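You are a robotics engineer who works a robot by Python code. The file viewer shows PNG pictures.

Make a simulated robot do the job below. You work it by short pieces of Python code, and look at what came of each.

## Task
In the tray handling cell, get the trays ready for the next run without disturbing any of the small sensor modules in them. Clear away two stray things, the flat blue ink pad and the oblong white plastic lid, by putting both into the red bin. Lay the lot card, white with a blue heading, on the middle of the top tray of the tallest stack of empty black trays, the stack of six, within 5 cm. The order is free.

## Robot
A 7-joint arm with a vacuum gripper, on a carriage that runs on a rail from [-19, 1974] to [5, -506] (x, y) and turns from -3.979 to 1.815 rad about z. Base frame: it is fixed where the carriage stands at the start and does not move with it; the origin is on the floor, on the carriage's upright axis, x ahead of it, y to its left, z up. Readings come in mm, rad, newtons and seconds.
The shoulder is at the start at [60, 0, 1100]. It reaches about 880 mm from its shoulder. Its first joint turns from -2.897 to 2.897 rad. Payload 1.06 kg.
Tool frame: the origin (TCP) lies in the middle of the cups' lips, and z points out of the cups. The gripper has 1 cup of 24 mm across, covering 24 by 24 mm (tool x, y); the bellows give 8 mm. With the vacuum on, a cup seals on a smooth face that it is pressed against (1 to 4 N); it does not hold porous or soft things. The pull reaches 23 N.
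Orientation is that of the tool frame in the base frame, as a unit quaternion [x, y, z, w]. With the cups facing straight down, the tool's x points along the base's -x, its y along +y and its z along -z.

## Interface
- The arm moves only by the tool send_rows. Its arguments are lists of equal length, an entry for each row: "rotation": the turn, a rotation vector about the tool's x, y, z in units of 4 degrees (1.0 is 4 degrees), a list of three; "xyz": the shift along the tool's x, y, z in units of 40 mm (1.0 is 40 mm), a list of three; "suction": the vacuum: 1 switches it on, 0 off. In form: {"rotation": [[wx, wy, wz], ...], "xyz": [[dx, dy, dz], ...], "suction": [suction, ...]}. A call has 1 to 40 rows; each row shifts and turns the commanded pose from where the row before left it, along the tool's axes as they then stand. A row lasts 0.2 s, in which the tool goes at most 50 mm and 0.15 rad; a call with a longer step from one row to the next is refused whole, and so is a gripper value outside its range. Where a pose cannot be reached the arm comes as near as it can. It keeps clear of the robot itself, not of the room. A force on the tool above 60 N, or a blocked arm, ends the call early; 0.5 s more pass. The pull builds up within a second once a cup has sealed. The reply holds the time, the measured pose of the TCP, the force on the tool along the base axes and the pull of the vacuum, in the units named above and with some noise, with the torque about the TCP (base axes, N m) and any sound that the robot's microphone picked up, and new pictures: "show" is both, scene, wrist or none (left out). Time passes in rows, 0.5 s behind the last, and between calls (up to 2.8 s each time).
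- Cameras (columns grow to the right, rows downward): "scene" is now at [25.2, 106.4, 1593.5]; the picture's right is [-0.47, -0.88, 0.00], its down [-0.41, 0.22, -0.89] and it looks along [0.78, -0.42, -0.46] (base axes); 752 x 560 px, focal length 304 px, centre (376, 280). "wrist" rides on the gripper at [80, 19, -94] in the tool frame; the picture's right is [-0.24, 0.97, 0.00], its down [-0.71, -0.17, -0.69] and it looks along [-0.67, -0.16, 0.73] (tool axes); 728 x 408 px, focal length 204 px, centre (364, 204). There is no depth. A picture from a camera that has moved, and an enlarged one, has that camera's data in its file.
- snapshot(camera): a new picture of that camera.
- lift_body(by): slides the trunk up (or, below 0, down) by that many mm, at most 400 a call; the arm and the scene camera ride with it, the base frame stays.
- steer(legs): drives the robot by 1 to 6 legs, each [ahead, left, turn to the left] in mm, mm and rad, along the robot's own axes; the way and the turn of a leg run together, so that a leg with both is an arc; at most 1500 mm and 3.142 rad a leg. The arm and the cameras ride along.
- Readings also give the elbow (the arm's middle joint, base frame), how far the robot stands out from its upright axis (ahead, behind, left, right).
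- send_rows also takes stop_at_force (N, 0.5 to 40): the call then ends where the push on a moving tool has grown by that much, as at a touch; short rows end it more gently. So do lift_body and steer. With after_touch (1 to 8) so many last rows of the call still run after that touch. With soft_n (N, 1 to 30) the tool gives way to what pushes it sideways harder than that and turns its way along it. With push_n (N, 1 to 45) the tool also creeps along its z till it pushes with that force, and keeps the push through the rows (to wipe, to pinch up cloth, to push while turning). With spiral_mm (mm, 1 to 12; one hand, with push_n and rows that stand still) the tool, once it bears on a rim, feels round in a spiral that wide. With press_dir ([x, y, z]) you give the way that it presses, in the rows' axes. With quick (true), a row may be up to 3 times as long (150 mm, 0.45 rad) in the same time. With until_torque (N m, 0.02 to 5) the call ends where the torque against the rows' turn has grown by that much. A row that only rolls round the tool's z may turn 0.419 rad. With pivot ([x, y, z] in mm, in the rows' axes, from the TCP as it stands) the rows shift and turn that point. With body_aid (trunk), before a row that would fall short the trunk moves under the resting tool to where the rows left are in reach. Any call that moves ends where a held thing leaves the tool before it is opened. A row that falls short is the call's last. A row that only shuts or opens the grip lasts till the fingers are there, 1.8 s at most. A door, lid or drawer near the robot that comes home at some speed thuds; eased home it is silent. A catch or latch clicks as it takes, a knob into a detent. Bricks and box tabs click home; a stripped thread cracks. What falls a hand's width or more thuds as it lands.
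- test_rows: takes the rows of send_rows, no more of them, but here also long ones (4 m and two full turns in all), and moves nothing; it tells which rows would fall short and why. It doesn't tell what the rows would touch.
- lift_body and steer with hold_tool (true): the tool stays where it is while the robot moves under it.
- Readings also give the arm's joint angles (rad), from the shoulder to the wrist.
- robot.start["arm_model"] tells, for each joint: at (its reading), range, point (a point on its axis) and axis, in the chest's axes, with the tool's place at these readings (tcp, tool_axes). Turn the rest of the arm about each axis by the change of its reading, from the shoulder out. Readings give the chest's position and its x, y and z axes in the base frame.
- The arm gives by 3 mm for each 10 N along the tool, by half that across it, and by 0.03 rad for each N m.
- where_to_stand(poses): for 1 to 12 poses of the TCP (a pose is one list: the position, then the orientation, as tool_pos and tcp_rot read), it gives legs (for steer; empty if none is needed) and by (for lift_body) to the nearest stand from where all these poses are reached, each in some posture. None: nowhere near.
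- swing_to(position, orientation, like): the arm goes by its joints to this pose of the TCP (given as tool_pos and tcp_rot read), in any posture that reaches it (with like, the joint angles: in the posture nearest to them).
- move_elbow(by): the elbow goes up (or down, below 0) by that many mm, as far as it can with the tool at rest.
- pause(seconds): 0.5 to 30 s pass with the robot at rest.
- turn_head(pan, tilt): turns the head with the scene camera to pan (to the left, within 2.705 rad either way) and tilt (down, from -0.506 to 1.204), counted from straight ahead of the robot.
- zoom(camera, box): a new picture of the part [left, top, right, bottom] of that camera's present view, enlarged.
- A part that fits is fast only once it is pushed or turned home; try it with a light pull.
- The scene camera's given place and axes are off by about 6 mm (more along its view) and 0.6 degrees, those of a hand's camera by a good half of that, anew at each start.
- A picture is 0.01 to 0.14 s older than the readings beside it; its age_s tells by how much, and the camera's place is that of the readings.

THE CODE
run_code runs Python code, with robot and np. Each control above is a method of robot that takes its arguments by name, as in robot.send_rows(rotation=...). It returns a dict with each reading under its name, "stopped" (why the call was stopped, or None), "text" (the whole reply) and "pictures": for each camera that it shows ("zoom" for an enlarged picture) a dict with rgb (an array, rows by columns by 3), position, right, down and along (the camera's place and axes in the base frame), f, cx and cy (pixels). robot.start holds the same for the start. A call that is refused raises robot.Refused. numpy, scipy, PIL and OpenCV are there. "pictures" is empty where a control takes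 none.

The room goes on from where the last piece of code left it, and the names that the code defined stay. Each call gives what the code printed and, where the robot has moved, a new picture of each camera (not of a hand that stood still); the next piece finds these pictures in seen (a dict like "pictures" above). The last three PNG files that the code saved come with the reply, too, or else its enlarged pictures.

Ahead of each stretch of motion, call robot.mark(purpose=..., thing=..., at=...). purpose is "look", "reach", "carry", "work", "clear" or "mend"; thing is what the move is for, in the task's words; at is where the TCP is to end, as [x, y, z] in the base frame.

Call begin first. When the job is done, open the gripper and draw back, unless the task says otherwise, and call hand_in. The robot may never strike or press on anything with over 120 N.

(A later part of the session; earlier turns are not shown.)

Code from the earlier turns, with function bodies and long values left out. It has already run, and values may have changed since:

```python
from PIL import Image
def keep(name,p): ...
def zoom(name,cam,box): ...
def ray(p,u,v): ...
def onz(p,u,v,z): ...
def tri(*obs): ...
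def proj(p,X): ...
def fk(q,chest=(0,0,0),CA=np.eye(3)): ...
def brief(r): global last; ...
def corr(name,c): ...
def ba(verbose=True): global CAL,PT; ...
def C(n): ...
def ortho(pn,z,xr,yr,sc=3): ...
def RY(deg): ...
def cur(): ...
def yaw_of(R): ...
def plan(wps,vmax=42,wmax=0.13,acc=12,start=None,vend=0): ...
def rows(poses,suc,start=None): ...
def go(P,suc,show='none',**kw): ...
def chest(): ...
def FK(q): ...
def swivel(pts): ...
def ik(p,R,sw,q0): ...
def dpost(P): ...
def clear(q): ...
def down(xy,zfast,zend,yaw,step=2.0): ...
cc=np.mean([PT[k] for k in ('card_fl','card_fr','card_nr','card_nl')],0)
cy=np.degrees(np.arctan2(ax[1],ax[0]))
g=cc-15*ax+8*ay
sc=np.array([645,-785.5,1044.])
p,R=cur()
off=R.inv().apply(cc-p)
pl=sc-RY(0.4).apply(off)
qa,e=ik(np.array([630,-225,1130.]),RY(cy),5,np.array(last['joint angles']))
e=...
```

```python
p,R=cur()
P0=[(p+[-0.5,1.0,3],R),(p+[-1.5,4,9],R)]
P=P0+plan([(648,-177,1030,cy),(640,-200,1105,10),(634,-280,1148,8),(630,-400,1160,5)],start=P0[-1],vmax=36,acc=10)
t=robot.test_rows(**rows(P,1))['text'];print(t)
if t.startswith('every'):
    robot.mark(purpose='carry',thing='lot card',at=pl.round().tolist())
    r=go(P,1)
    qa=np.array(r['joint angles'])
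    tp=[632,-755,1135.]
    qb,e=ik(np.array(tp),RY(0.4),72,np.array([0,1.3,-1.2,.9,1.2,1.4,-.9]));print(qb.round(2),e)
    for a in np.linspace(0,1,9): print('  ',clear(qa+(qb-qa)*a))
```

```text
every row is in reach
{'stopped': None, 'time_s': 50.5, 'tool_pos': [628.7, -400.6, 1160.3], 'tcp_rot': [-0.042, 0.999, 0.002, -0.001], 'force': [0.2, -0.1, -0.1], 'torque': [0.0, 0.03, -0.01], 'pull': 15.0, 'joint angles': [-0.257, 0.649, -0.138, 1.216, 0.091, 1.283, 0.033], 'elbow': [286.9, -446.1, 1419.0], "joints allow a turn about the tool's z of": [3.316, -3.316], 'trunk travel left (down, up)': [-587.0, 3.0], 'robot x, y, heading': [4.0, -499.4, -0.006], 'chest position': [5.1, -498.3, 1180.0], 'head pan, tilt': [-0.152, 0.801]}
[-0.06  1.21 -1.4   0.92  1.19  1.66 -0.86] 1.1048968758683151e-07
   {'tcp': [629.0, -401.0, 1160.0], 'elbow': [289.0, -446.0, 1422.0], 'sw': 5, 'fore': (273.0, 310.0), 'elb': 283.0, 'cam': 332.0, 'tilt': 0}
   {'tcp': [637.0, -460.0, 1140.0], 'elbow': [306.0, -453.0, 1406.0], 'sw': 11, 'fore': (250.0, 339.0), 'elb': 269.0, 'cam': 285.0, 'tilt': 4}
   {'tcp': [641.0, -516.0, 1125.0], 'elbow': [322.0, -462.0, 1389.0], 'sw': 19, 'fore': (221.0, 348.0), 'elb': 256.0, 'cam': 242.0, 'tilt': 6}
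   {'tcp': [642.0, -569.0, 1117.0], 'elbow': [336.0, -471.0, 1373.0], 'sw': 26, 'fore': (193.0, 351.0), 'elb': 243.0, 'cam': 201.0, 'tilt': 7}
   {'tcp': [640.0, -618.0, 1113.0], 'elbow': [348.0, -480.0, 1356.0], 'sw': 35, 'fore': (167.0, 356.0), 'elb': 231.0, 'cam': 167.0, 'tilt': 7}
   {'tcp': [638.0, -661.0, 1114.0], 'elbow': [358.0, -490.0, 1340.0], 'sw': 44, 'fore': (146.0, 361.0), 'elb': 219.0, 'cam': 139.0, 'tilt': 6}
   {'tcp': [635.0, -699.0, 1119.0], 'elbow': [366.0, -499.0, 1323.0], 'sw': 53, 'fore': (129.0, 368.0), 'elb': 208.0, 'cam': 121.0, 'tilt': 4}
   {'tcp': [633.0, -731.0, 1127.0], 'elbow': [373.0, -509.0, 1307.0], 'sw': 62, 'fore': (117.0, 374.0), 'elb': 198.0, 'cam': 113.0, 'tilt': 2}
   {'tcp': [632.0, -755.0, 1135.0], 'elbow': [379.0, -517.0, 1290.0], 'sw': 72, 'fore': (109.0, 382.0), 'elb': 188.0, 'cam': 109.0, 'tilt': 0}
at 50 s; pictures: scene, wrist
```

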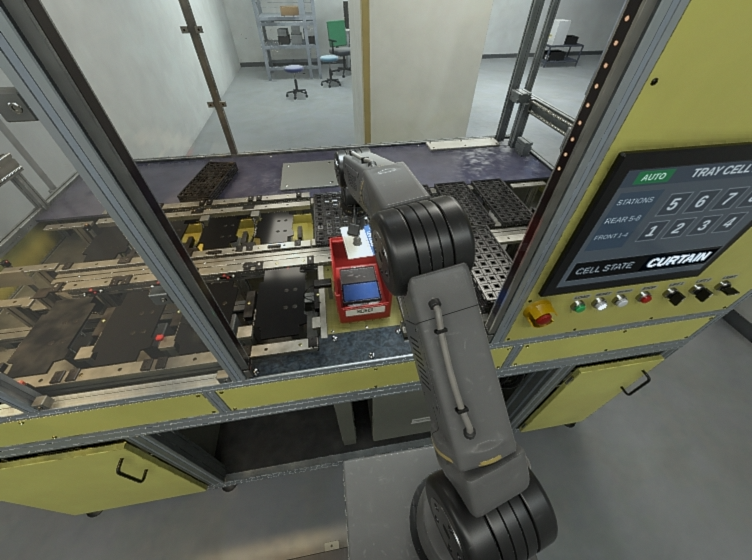

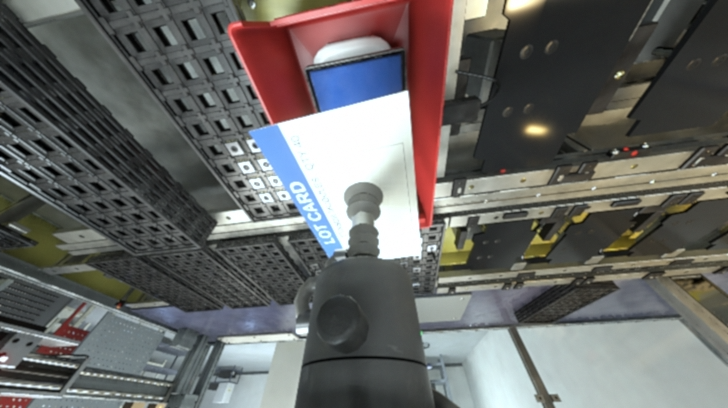

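```python
keep('w12',seen['wrist'])
robot.mark(purpose='carry',thing='lot card',at=pl.round().tolist())
r=robot.swing_to(position=tp,orientation=RY(0.4).as_quat().tolist(),like=qb.tolist());brief(r)
print(clear(r['joint angles']))
```

```text
{'stopped': None, 'time_s': 53.0, 'tool_pos': [632.1, -754.1, 1134.2], 'tcp_rot': [-0.004, 1.0, 0.0, -0.001], 'force': [0.0, -0.6, 0.0], 'torque': [-0.04, -0.02, -0.01], 'pull': 14.7, 'joint angles': [-0.063, 1.232, -1.435, 0.923, 1.218, 1.669, -0.867], 'elbow': [382.4, -519.2, 1288.2], 'trunk travel left (down, up)': [-587.0, 3.0], 'robot x, y, heading': [4.0, -499.4, -0.006], 'chest position': [5.0, -498.4, 1180.5], 'head pan, tilt': [-0.152, 0.801]}
{'tcp': [632.0, -755.0, 1135.0], 'elbow': [381.0, -516.0, 1286.0], 'sw': 74, 'fore': (110.0, 381.0), 'elb': 189.0, 'cam': 109.0, 'tilt': 0}
at 53 s; pictures: scene, wrist
```

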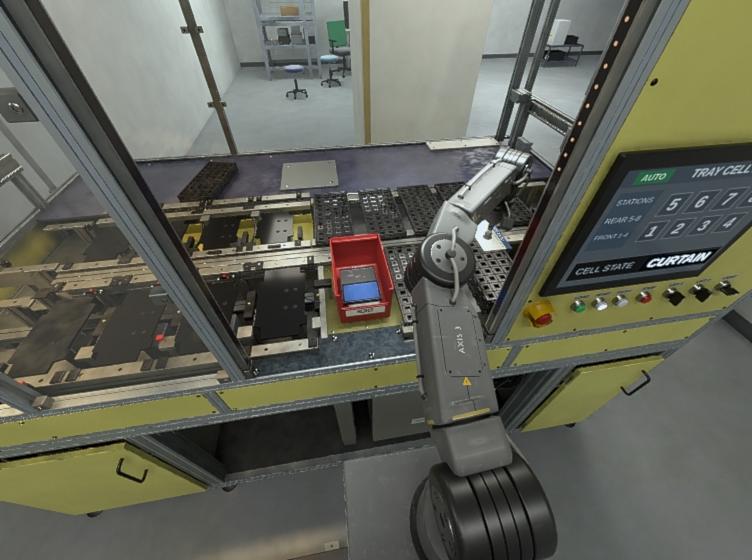

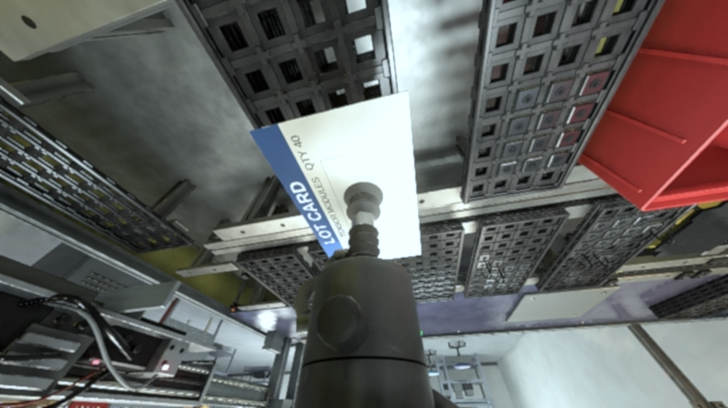

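```python
keep('w13',seen['wrist'])
print('stack edges',[onz(C('w13'),u,v,1043).round() for u,v in ((386,5),(395,88),(178,2),(250,122))])
P=plan([(633.5,-774,1092,0.4),(634,-779,1062,0.4)],vmax=25,acc=9)
t=robot.test_rows(**rows(P,1))['text'];print(t)
if t.startswith('every'):
    robot.mark(purpose='carry',thing='lot card',at=[634,-779,1042])
    r=go(P,1);c=clear(r['joint angles']);print(c)
    if r['stopped'] is None and c['fore'][0]>80:
        r=go(down((634,-779),1050,1030,0.4),1,stop_at_force=2.5);print(clear(r['joint angles']))
```

```text
stack edges [array([ 551., -720., 1043.]), array([ 601., -720., 1043.]), array([ 520., -851., 1043.]), array([ 599., -852., 1043.])]
every row is in reach
{'stopped': None, 'time_s': 54.4, 'tool_pos': [636.0, -778.2, 1062.4], 'tcp_rot': [-0.004, 1.0, -0.001, -0.001], 'force': [1.0, -0.8, 1.1], 'torque': [0.04, -0.04, -0.01], 'pull': 15.1, 'joint angles': [-0.016, 1.328, -1.375, 0.925, 1.258, 1.562, -0.895], 'elbow': [390.4, -529.9, 1249.9], "joints allow a turn about the tool's z of": [3.84, -2.094], 'trunk travel left (down, up)': [-587.0, 3.0], 'robot x, y, heading': [4.0, -499.4, -0.006], 'chest position': [4.9, -499.1, 1179.0], 'head pan, tilt': [-0.152, 0.801]}
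{'tcp': [635.0, -780.0, 1063.0], 'elbow': [389.0, -532.0, 1252.0], 'sw': 74, 'fore': (102.0, 397.0), 'elb': 173.0, 'cam': 112.0, 'tilt': 0}
{'stopped': "stopped in row 12: the force on the tool changed by as much as was asked; the commanded pose now lies on the row's line, as far along as the tool got", 'time_s': 57.3, 'tool_pos': [631.3, -781.3, 1036.7], 'tcp_rot': [-0.004, 1.0, 0.0, -0.001], 'force': [-0.3, -0.4, 1.1], 'torque': [0.03, -0.01, 0.01], 'pull': 15.1, 'joint angles': [-0.023, 1.353, -1.346, 0.96, 1.26, 1.517, -0.916], 'elbow': [391.9, -529.8, 1245.5], "joints allow a turn about the tool's z of": [3.84, -2.094], 'trunk travel left (down, up)': [-586.0, 4.0], 'robot x, y, heading': [4.0, -499.4, -0.006], 'chest position': [4.8, -499.1, 1178.9], 'head pan, tilt': [-0.152, 0.801], 'stopped in row 12': "the force on the tool changed by as much as was asked; the commanded pose now lies on the row's line, as far along as the tool got"}
{'tcp': [632.0, -782.0, 1037.0], 'elbow': [391.0, -529.0, 1242.0], 'sw': 73, 'fore': (102.0, 395.0), 'elb': 176.0, 'cam': 109.0, 'tilt': 0}
at 57 s; pictures: scene, wrist
```

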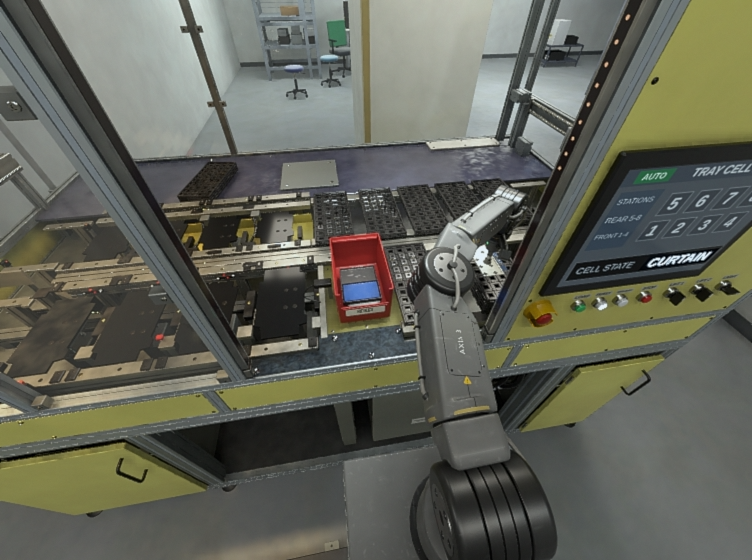

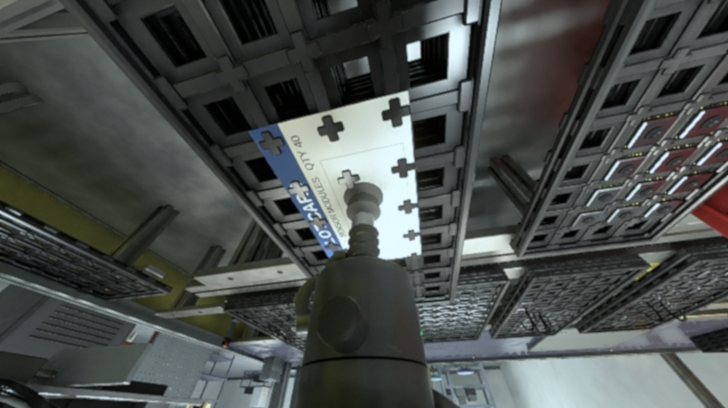

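```python
p,R=cur()
robot.mark(purpose='clear',thing='lot card',at=[620,-725,1140])
P0=[(p,R),(p,R),(p,R),(p+[0,0,2],R),(p+[0,0,8],R)]
P=P0+plan([(631,-778,1085,0.4),(620,-725,1140,0.4)],start=P0[-1],vmax=32,acc=12)
t=robot.test_rows(**rows(P,0))['text'];print(t)
if t.startswith('every'):
    r=go(P,0)
    qa=np.array(r['joint angles'])
    tp=[330,-540,1260.]
    qb,e=ik(np.array(tp),RY(0),0,np.array([0.1,-0.2,0,2.0,0,1.3,-.1]));print(qb.round(2),e)
    for a in np.linspace(0,1,9): print('  ',clear(qa+(qb-qa)*a))
```

```text
every row is in reach
{'stopped': None, 'time_s': 60.6, 'tool_pos': [620.6, -722.9, 1141.7], 'tcp_rot': [-0.002, 1.0, 0.001, 0.002], 'force': [-0.5, 1.0, 0.4], 'torque': [-0.04, -0.02, 0.02], 'pull': 0.1, 'joint angles': [-0.194, 1.183, -1.443, 1.087, 1.173, 1.642, -0.89], 'elbow': [375.7, -475.1, 1300.8], "joints allow a turn about the tool's z of": [3.84, -2.269], 'trunk travel left (down, up)': [-586.0, 4.0], 'robot x, y, heading': [4.0, -499.4, -0.006], 'chest position': [4.8, -499.2, 1178.9], 'head pan, tilt': [-0.152, 0.801]}
[ 0.15 -0.35  0.    2.15  0.    1.34 -0.15] 1.304819719728319e-07
   {'tcp': [620.0, -723.0, 1141.0], 'elbow': [375.0, -477.0, 1300.0], 'sw': 72, 'fore': (125.0, 342.0), 'elb': 229.0, 'cam': 97.0, 'tilt': 0}
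   {'tcp': [580.0, -737.0, 1159.0], 'elbow': [350.0, -493.0, 1351.0], 'sw': 57, 'fore': (74.0, 366.0), 'elb': 218.0, 'cam': 58.0, 'tilt': 8}
   {'tcp': [544.0, -729.0, 1171.0], 'elbow': [317.0, -506.0, 1397.0], 'sw': 42, 'fore': (34.0, 390.0), 'elb': 217.0, 'cam': 24.0, 'tilt': 14}
   {'tcp': [511.0, -705.0, 1184.0], 'elbow': [275.0, -515.0, 1438.0], 'sw': 29, 'fore': (5.0, 415.0), 'elb': 229.0, 'cam': 9.0, 'tilt': 20}
   {'tcp': [480.0, -670.0, 1200.0], 'elbow': [225.0, -521.0, 1471.0], 'sw': 17, 'fore': (0.0, 441.0), 'elb': 257.0, 'cam': 37.0, 'tilt': 23}
   {'tcp': [446.0, -631.0, 1219.0], 'elbow': [169.0, -521.0, 1495.0], 'sw': 7, 'fore': (3.0, 469.0), 'elb': 298.0, 'cam': 78.0, 'tilt': 23}
   {'tcp': [409.0, -593.0, 1238.0], 'elbow': [110.0, -516.0, 1509.0], 'sw': 1, 'fore': (47.0, 490.0), 'elb': 350.0, 'cam': 129.0, 'tilt': 19}
   {'tcp': [369.0, -562.0, 1252.0], 'elbow': [48.0, -504.0, 1512.0], 'sw': -2, 'fore': (108.0, 476.0), 'elb': 409.0, 'cam': 184.0, 'tilt': 11}
   {'tcp': [330.0, -540.0, 1260.0], 'elbow': [-13.0, -487.0, 1503.0], 'sw': 0, 'fore': (180.0, 435.0), 'elb': 470.0, 'cam': 240.0, 'tilt': 0}
at 61 s; pictures: scene, wrist
```

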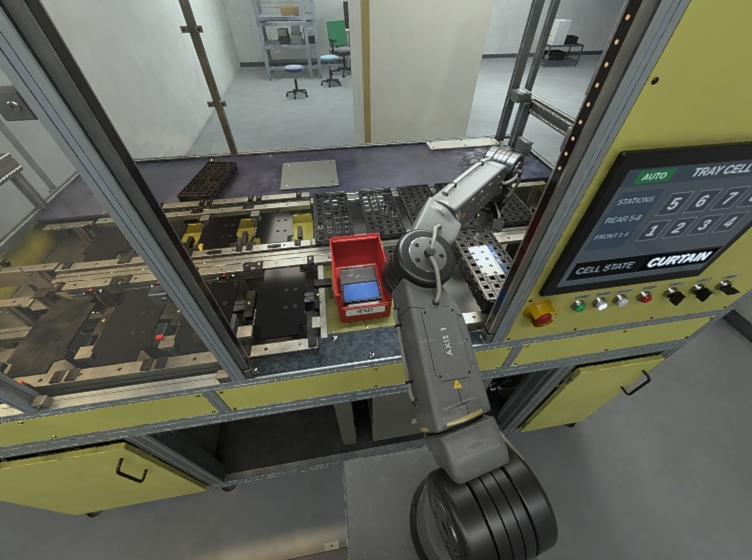

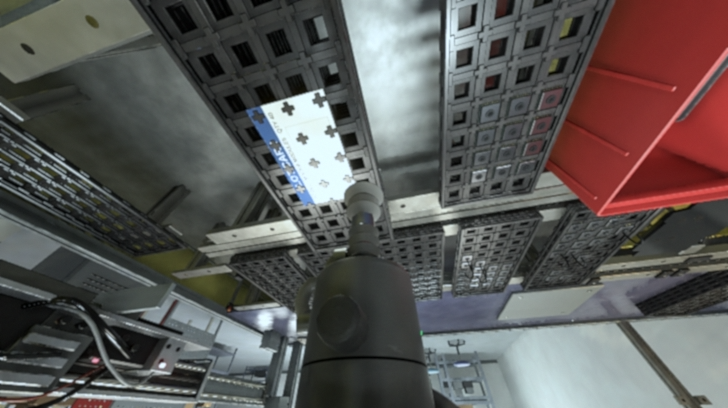

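```python
keep('w14',seen['wrist'])
cs=[onz(C('w14'),u,v,1037) for u,v in ((246,110),(323,88),(306,206))];print([c.round() for c in cs],'centre',((cs[1]+cs[2])/2).round(),'stack',sc)
P=plan([(570,-610,1180,0),(465,-545,1220,0),(360,-530,1250,0)],vmax=40)
print(robot.test_rows(**rows(P,0))['text'])
for sw in (45,72):
    q=np.array(last['joint angles'])
    for pp,RR in P[1::2]:
        q,e=ik(pp,RR,sw,q);print(sw,clear(q),round(e))
p=zoom('s14a','scene',[430,220,550,310])
```

```text
[array([ 580., -823., 1037.]), array([ 579., -747., 1037.]), array([ 707., -820., 1037.])] centre [ 643. -784. 1037.] stack [ 645.  -785.5 1044. ]
every row is in reach
45 {'tcp': [615.0, -699.0, 1148.0], 'elbow': [341.0, -483.0, 1365.0], 'sw': 45, 'fore': (119.0, 358.0), 'elb': 230.0, 'cam': 95.0, 'tilt': 0} 0
45 {'tcp': [591.0, -640.0, 1167.0], 'elbow': [312.0, -431.0, 1392.0], 'sw': 45, 'fore': (145.0, 311.0), 'elb': 289.0, 'cam': 107.0, 'tilt': 0} 0
45 {'tcp': [545.0, -586.0, 1192.0], 'elbow': [263.0, -381.0, 1419.0], 'sw': 45, 'fore': (156.0, 282.0), 'elb': 353.0, 'cam': 139.0, 'tilt': 0} 0
45 {'tcp': [483.0, -550.0, 1214.0], 'elbow': [202.0, -344.0, 1440.0], 'sw': 45, 'fore': (158.0, 285.0), 'elb': 414.0, 'cam': 173.0, 'tilt': 0} 0
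45 {'tcp': [412.0, -534.0, 1236.0], 'elbow': [137.0, -319.0, 1450.0], 'sw': 45, 'fore': (170.0, 311.0), 'elb': 469.0, 'cam': 202.0, 'tilt': 0} 0
45 {'tcp': [367.0, -530.0, 1248.0], 'elbow': [97.0, -307.0, 1449.0], 'sw': 45, 'fore': (178.0, 333.0), 'elb': 502.0, 'cam': 226.0, 'tilt': 0} 0
72 {'tcp': [615.0, -699.0, 1148.0], 'elbow': [370.0, -454.0, 1306.0], 'sw': 72, 'fore': (136.0, 319.0), 'elb': 253.0, 'cam': 95.0, 'tilt': 0} 0
72 {'tcp': [591.0, -640.0, 1167.0], 'elbow': [346.0, -394.0, 1323.0], 'sw': 72, 'fore': (154.0, 262.0), 'elb': 316.0, 'cam': 107.0, 'tilt': 0} 0
72 {'tcp': [545.0, -586.0, 1192.0], 'elbow': [306.0, -336.0, 1341.0], 'sw': 72, 'fore': (156.0, 216.0), 'elb': 382.0, 'cam': 139.0, 'tilt': 0} 0
72 {'tcp': [483.0, -550.0, 1214.0], 'elbow': [256.0, -291.0, 1355.0], 'sw': 72, 'fore': (158.0, 202.0), 'elb': 440.0, 'cam': 173.0, 'tilt': 0} 0
72 {'tcp': [412.0, -534.0, 1236.0], 'elbow': [206.0, -261.0, 1365.0], 'sw': 72, 'fore': (170.0, 220.0), 'elb': 486.0, 'cam': 202.0, 'tilt': 0} 0
72 {'tcp': [367.0, -530.0, 1248.0], 'elbow': [176.0, -248.0, 1367.0], 'sw': 72, 'fore': (178.0, 239.0), 'elb': 510.0, 'cam': 226.0, 'tilt': 0} 0
s14a {'position': [29.0, -359.8, 1643.3], 'right': [-0.1544, -0.988, -0.0001], 'down': [-0.7091, 0.1109, -0.6963], 'along': [0.688, -0.1075, -0.7177], 'f': 1891.5, 'cx': -333.3, 'cy': 373.3, 'age_s': 0.086}
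at 61 s; pictures: scene, wrist, 086_zoom.png
```

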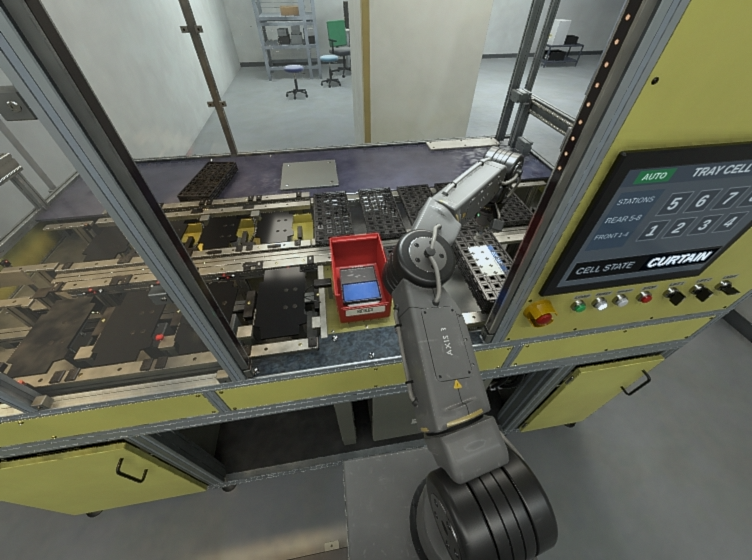

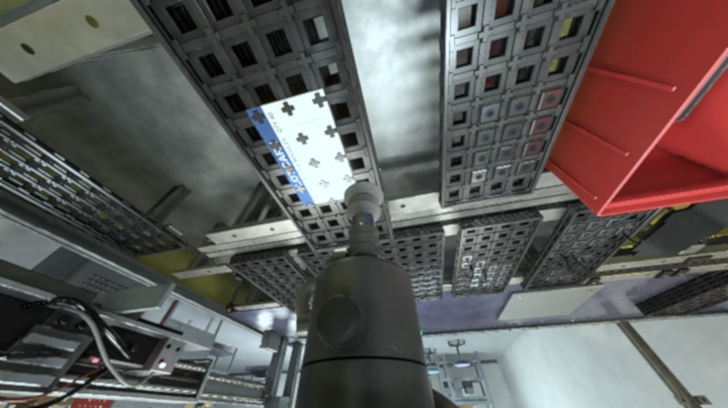

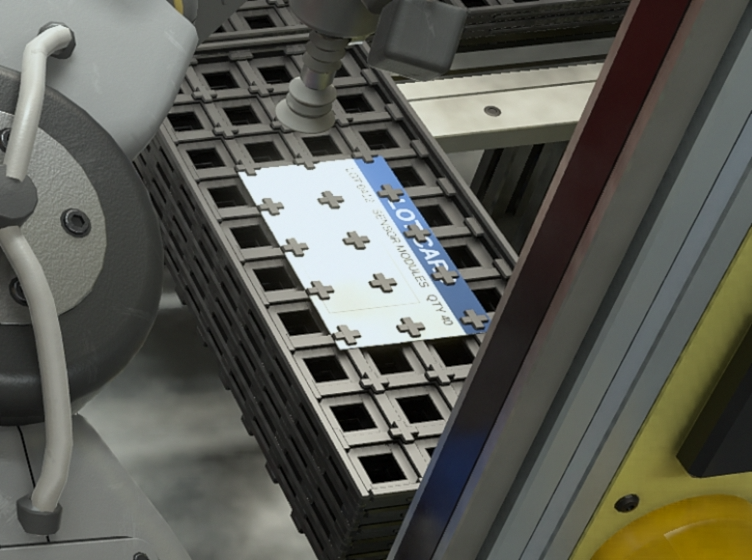

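```python
robot.mark(purpose='clear',thing='lot card and tray cell',at=[360,-530,1250])
r=go(P,0,show='both');print(clear(r['joint angles']))
keep('s15',r['pictures']['scene'])
p=zoom('s15a','scene',[310,180,530,344]);Image.fromarray(p['rgb']).save('o1.png')
p=zoom('w15a','wrist',[130,50,600,313]);Image.fromarray(p['rgb']).save('o2.png')
```

```text
{'stopped': None, 'time_s': 63.6, 'tool_pos': [360.1, -533.6, 1247.7], 'tcp_rot': [-0.002, 1.0, 0.001, 0.002], 'force': [1.1, 0.0, 0.2], 'torque': [-0.01, 0.0, 0.02], 'pull': 0.0, 'joint angles': [-1.283, 1.009, -2.171, 2.11, 0.787, 1.707, -1.068], 'elbow': [171.9, -246.1, 1373.4], "joints allow a turn about the tool's z of": [4.189, -2.618], 'trunk travel left (down, up)': [-586.0, 4.0], 'robot x, y, heading': [4.0, -499.4, -0.006], 'chest position': [4.7, -499.1, 1178.7], 'head pan, tilt': [-0.152, 0.801]}
{'tcp': [360.0, -535.0, 1248.0], 'elbow': [171.0, -250.0, 1373.0], 'sw': 70, 'fore': (175.0, 245.0), 'elb': 511.0, 'cam': 225.0, 'tilt': 0}
s15a {'position': [28.9, -359.7, 1643.1], 'right': [-0.1544, -0.988, 0.0], 'down': [-0.7091, 0.1108, -0.6964], 'along': [0.688, -0.1075, -0.7177], 'f': 1038.0, 'cx': 225.8, 'cy': 341.5, 'age_s': 0.075}
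w15a {'position': [279.9, -515.7, 1342.0], 'right': [0.2306, 0.9731, 0.0041], 'down': [0.7048, -0.17, 0.6887], 'along': [0.6708, -0.1559, -0.7251], 'f': 315.2, 'cx': 362.5, 'cy': 238.9, 'age_s': 0.094}
at 64 s; pictures: scene, wrist, o1.png, o2.png
```

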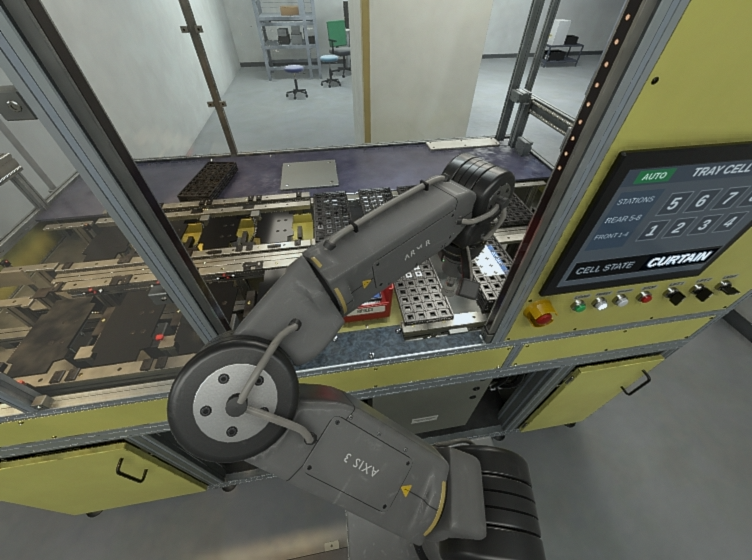

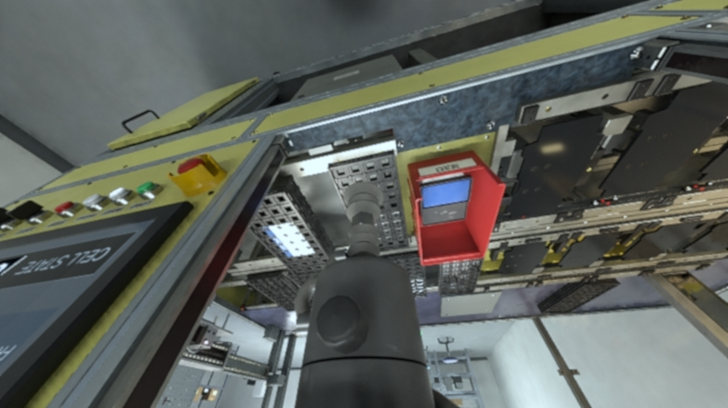

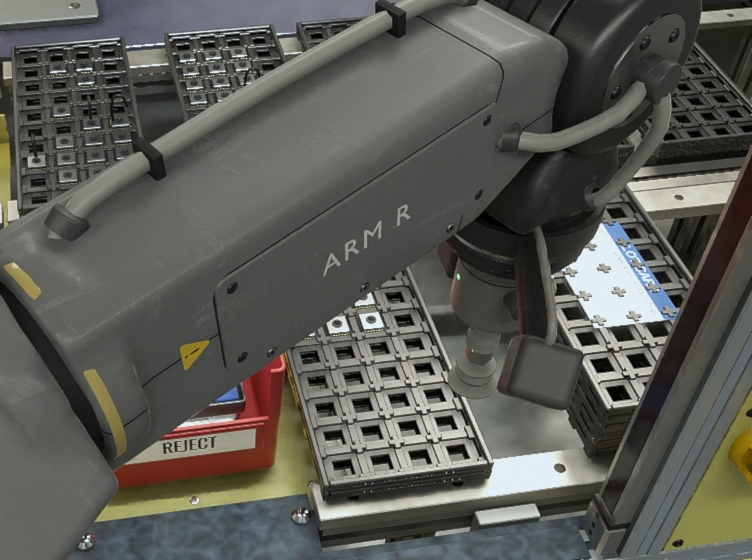

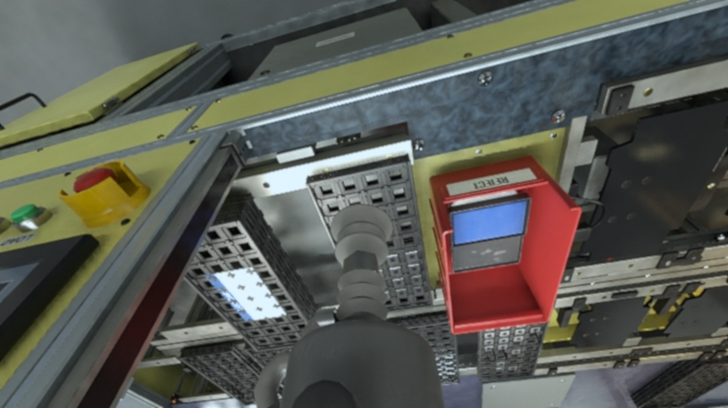

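Request:
hand_in()

```text
Handed in.
```

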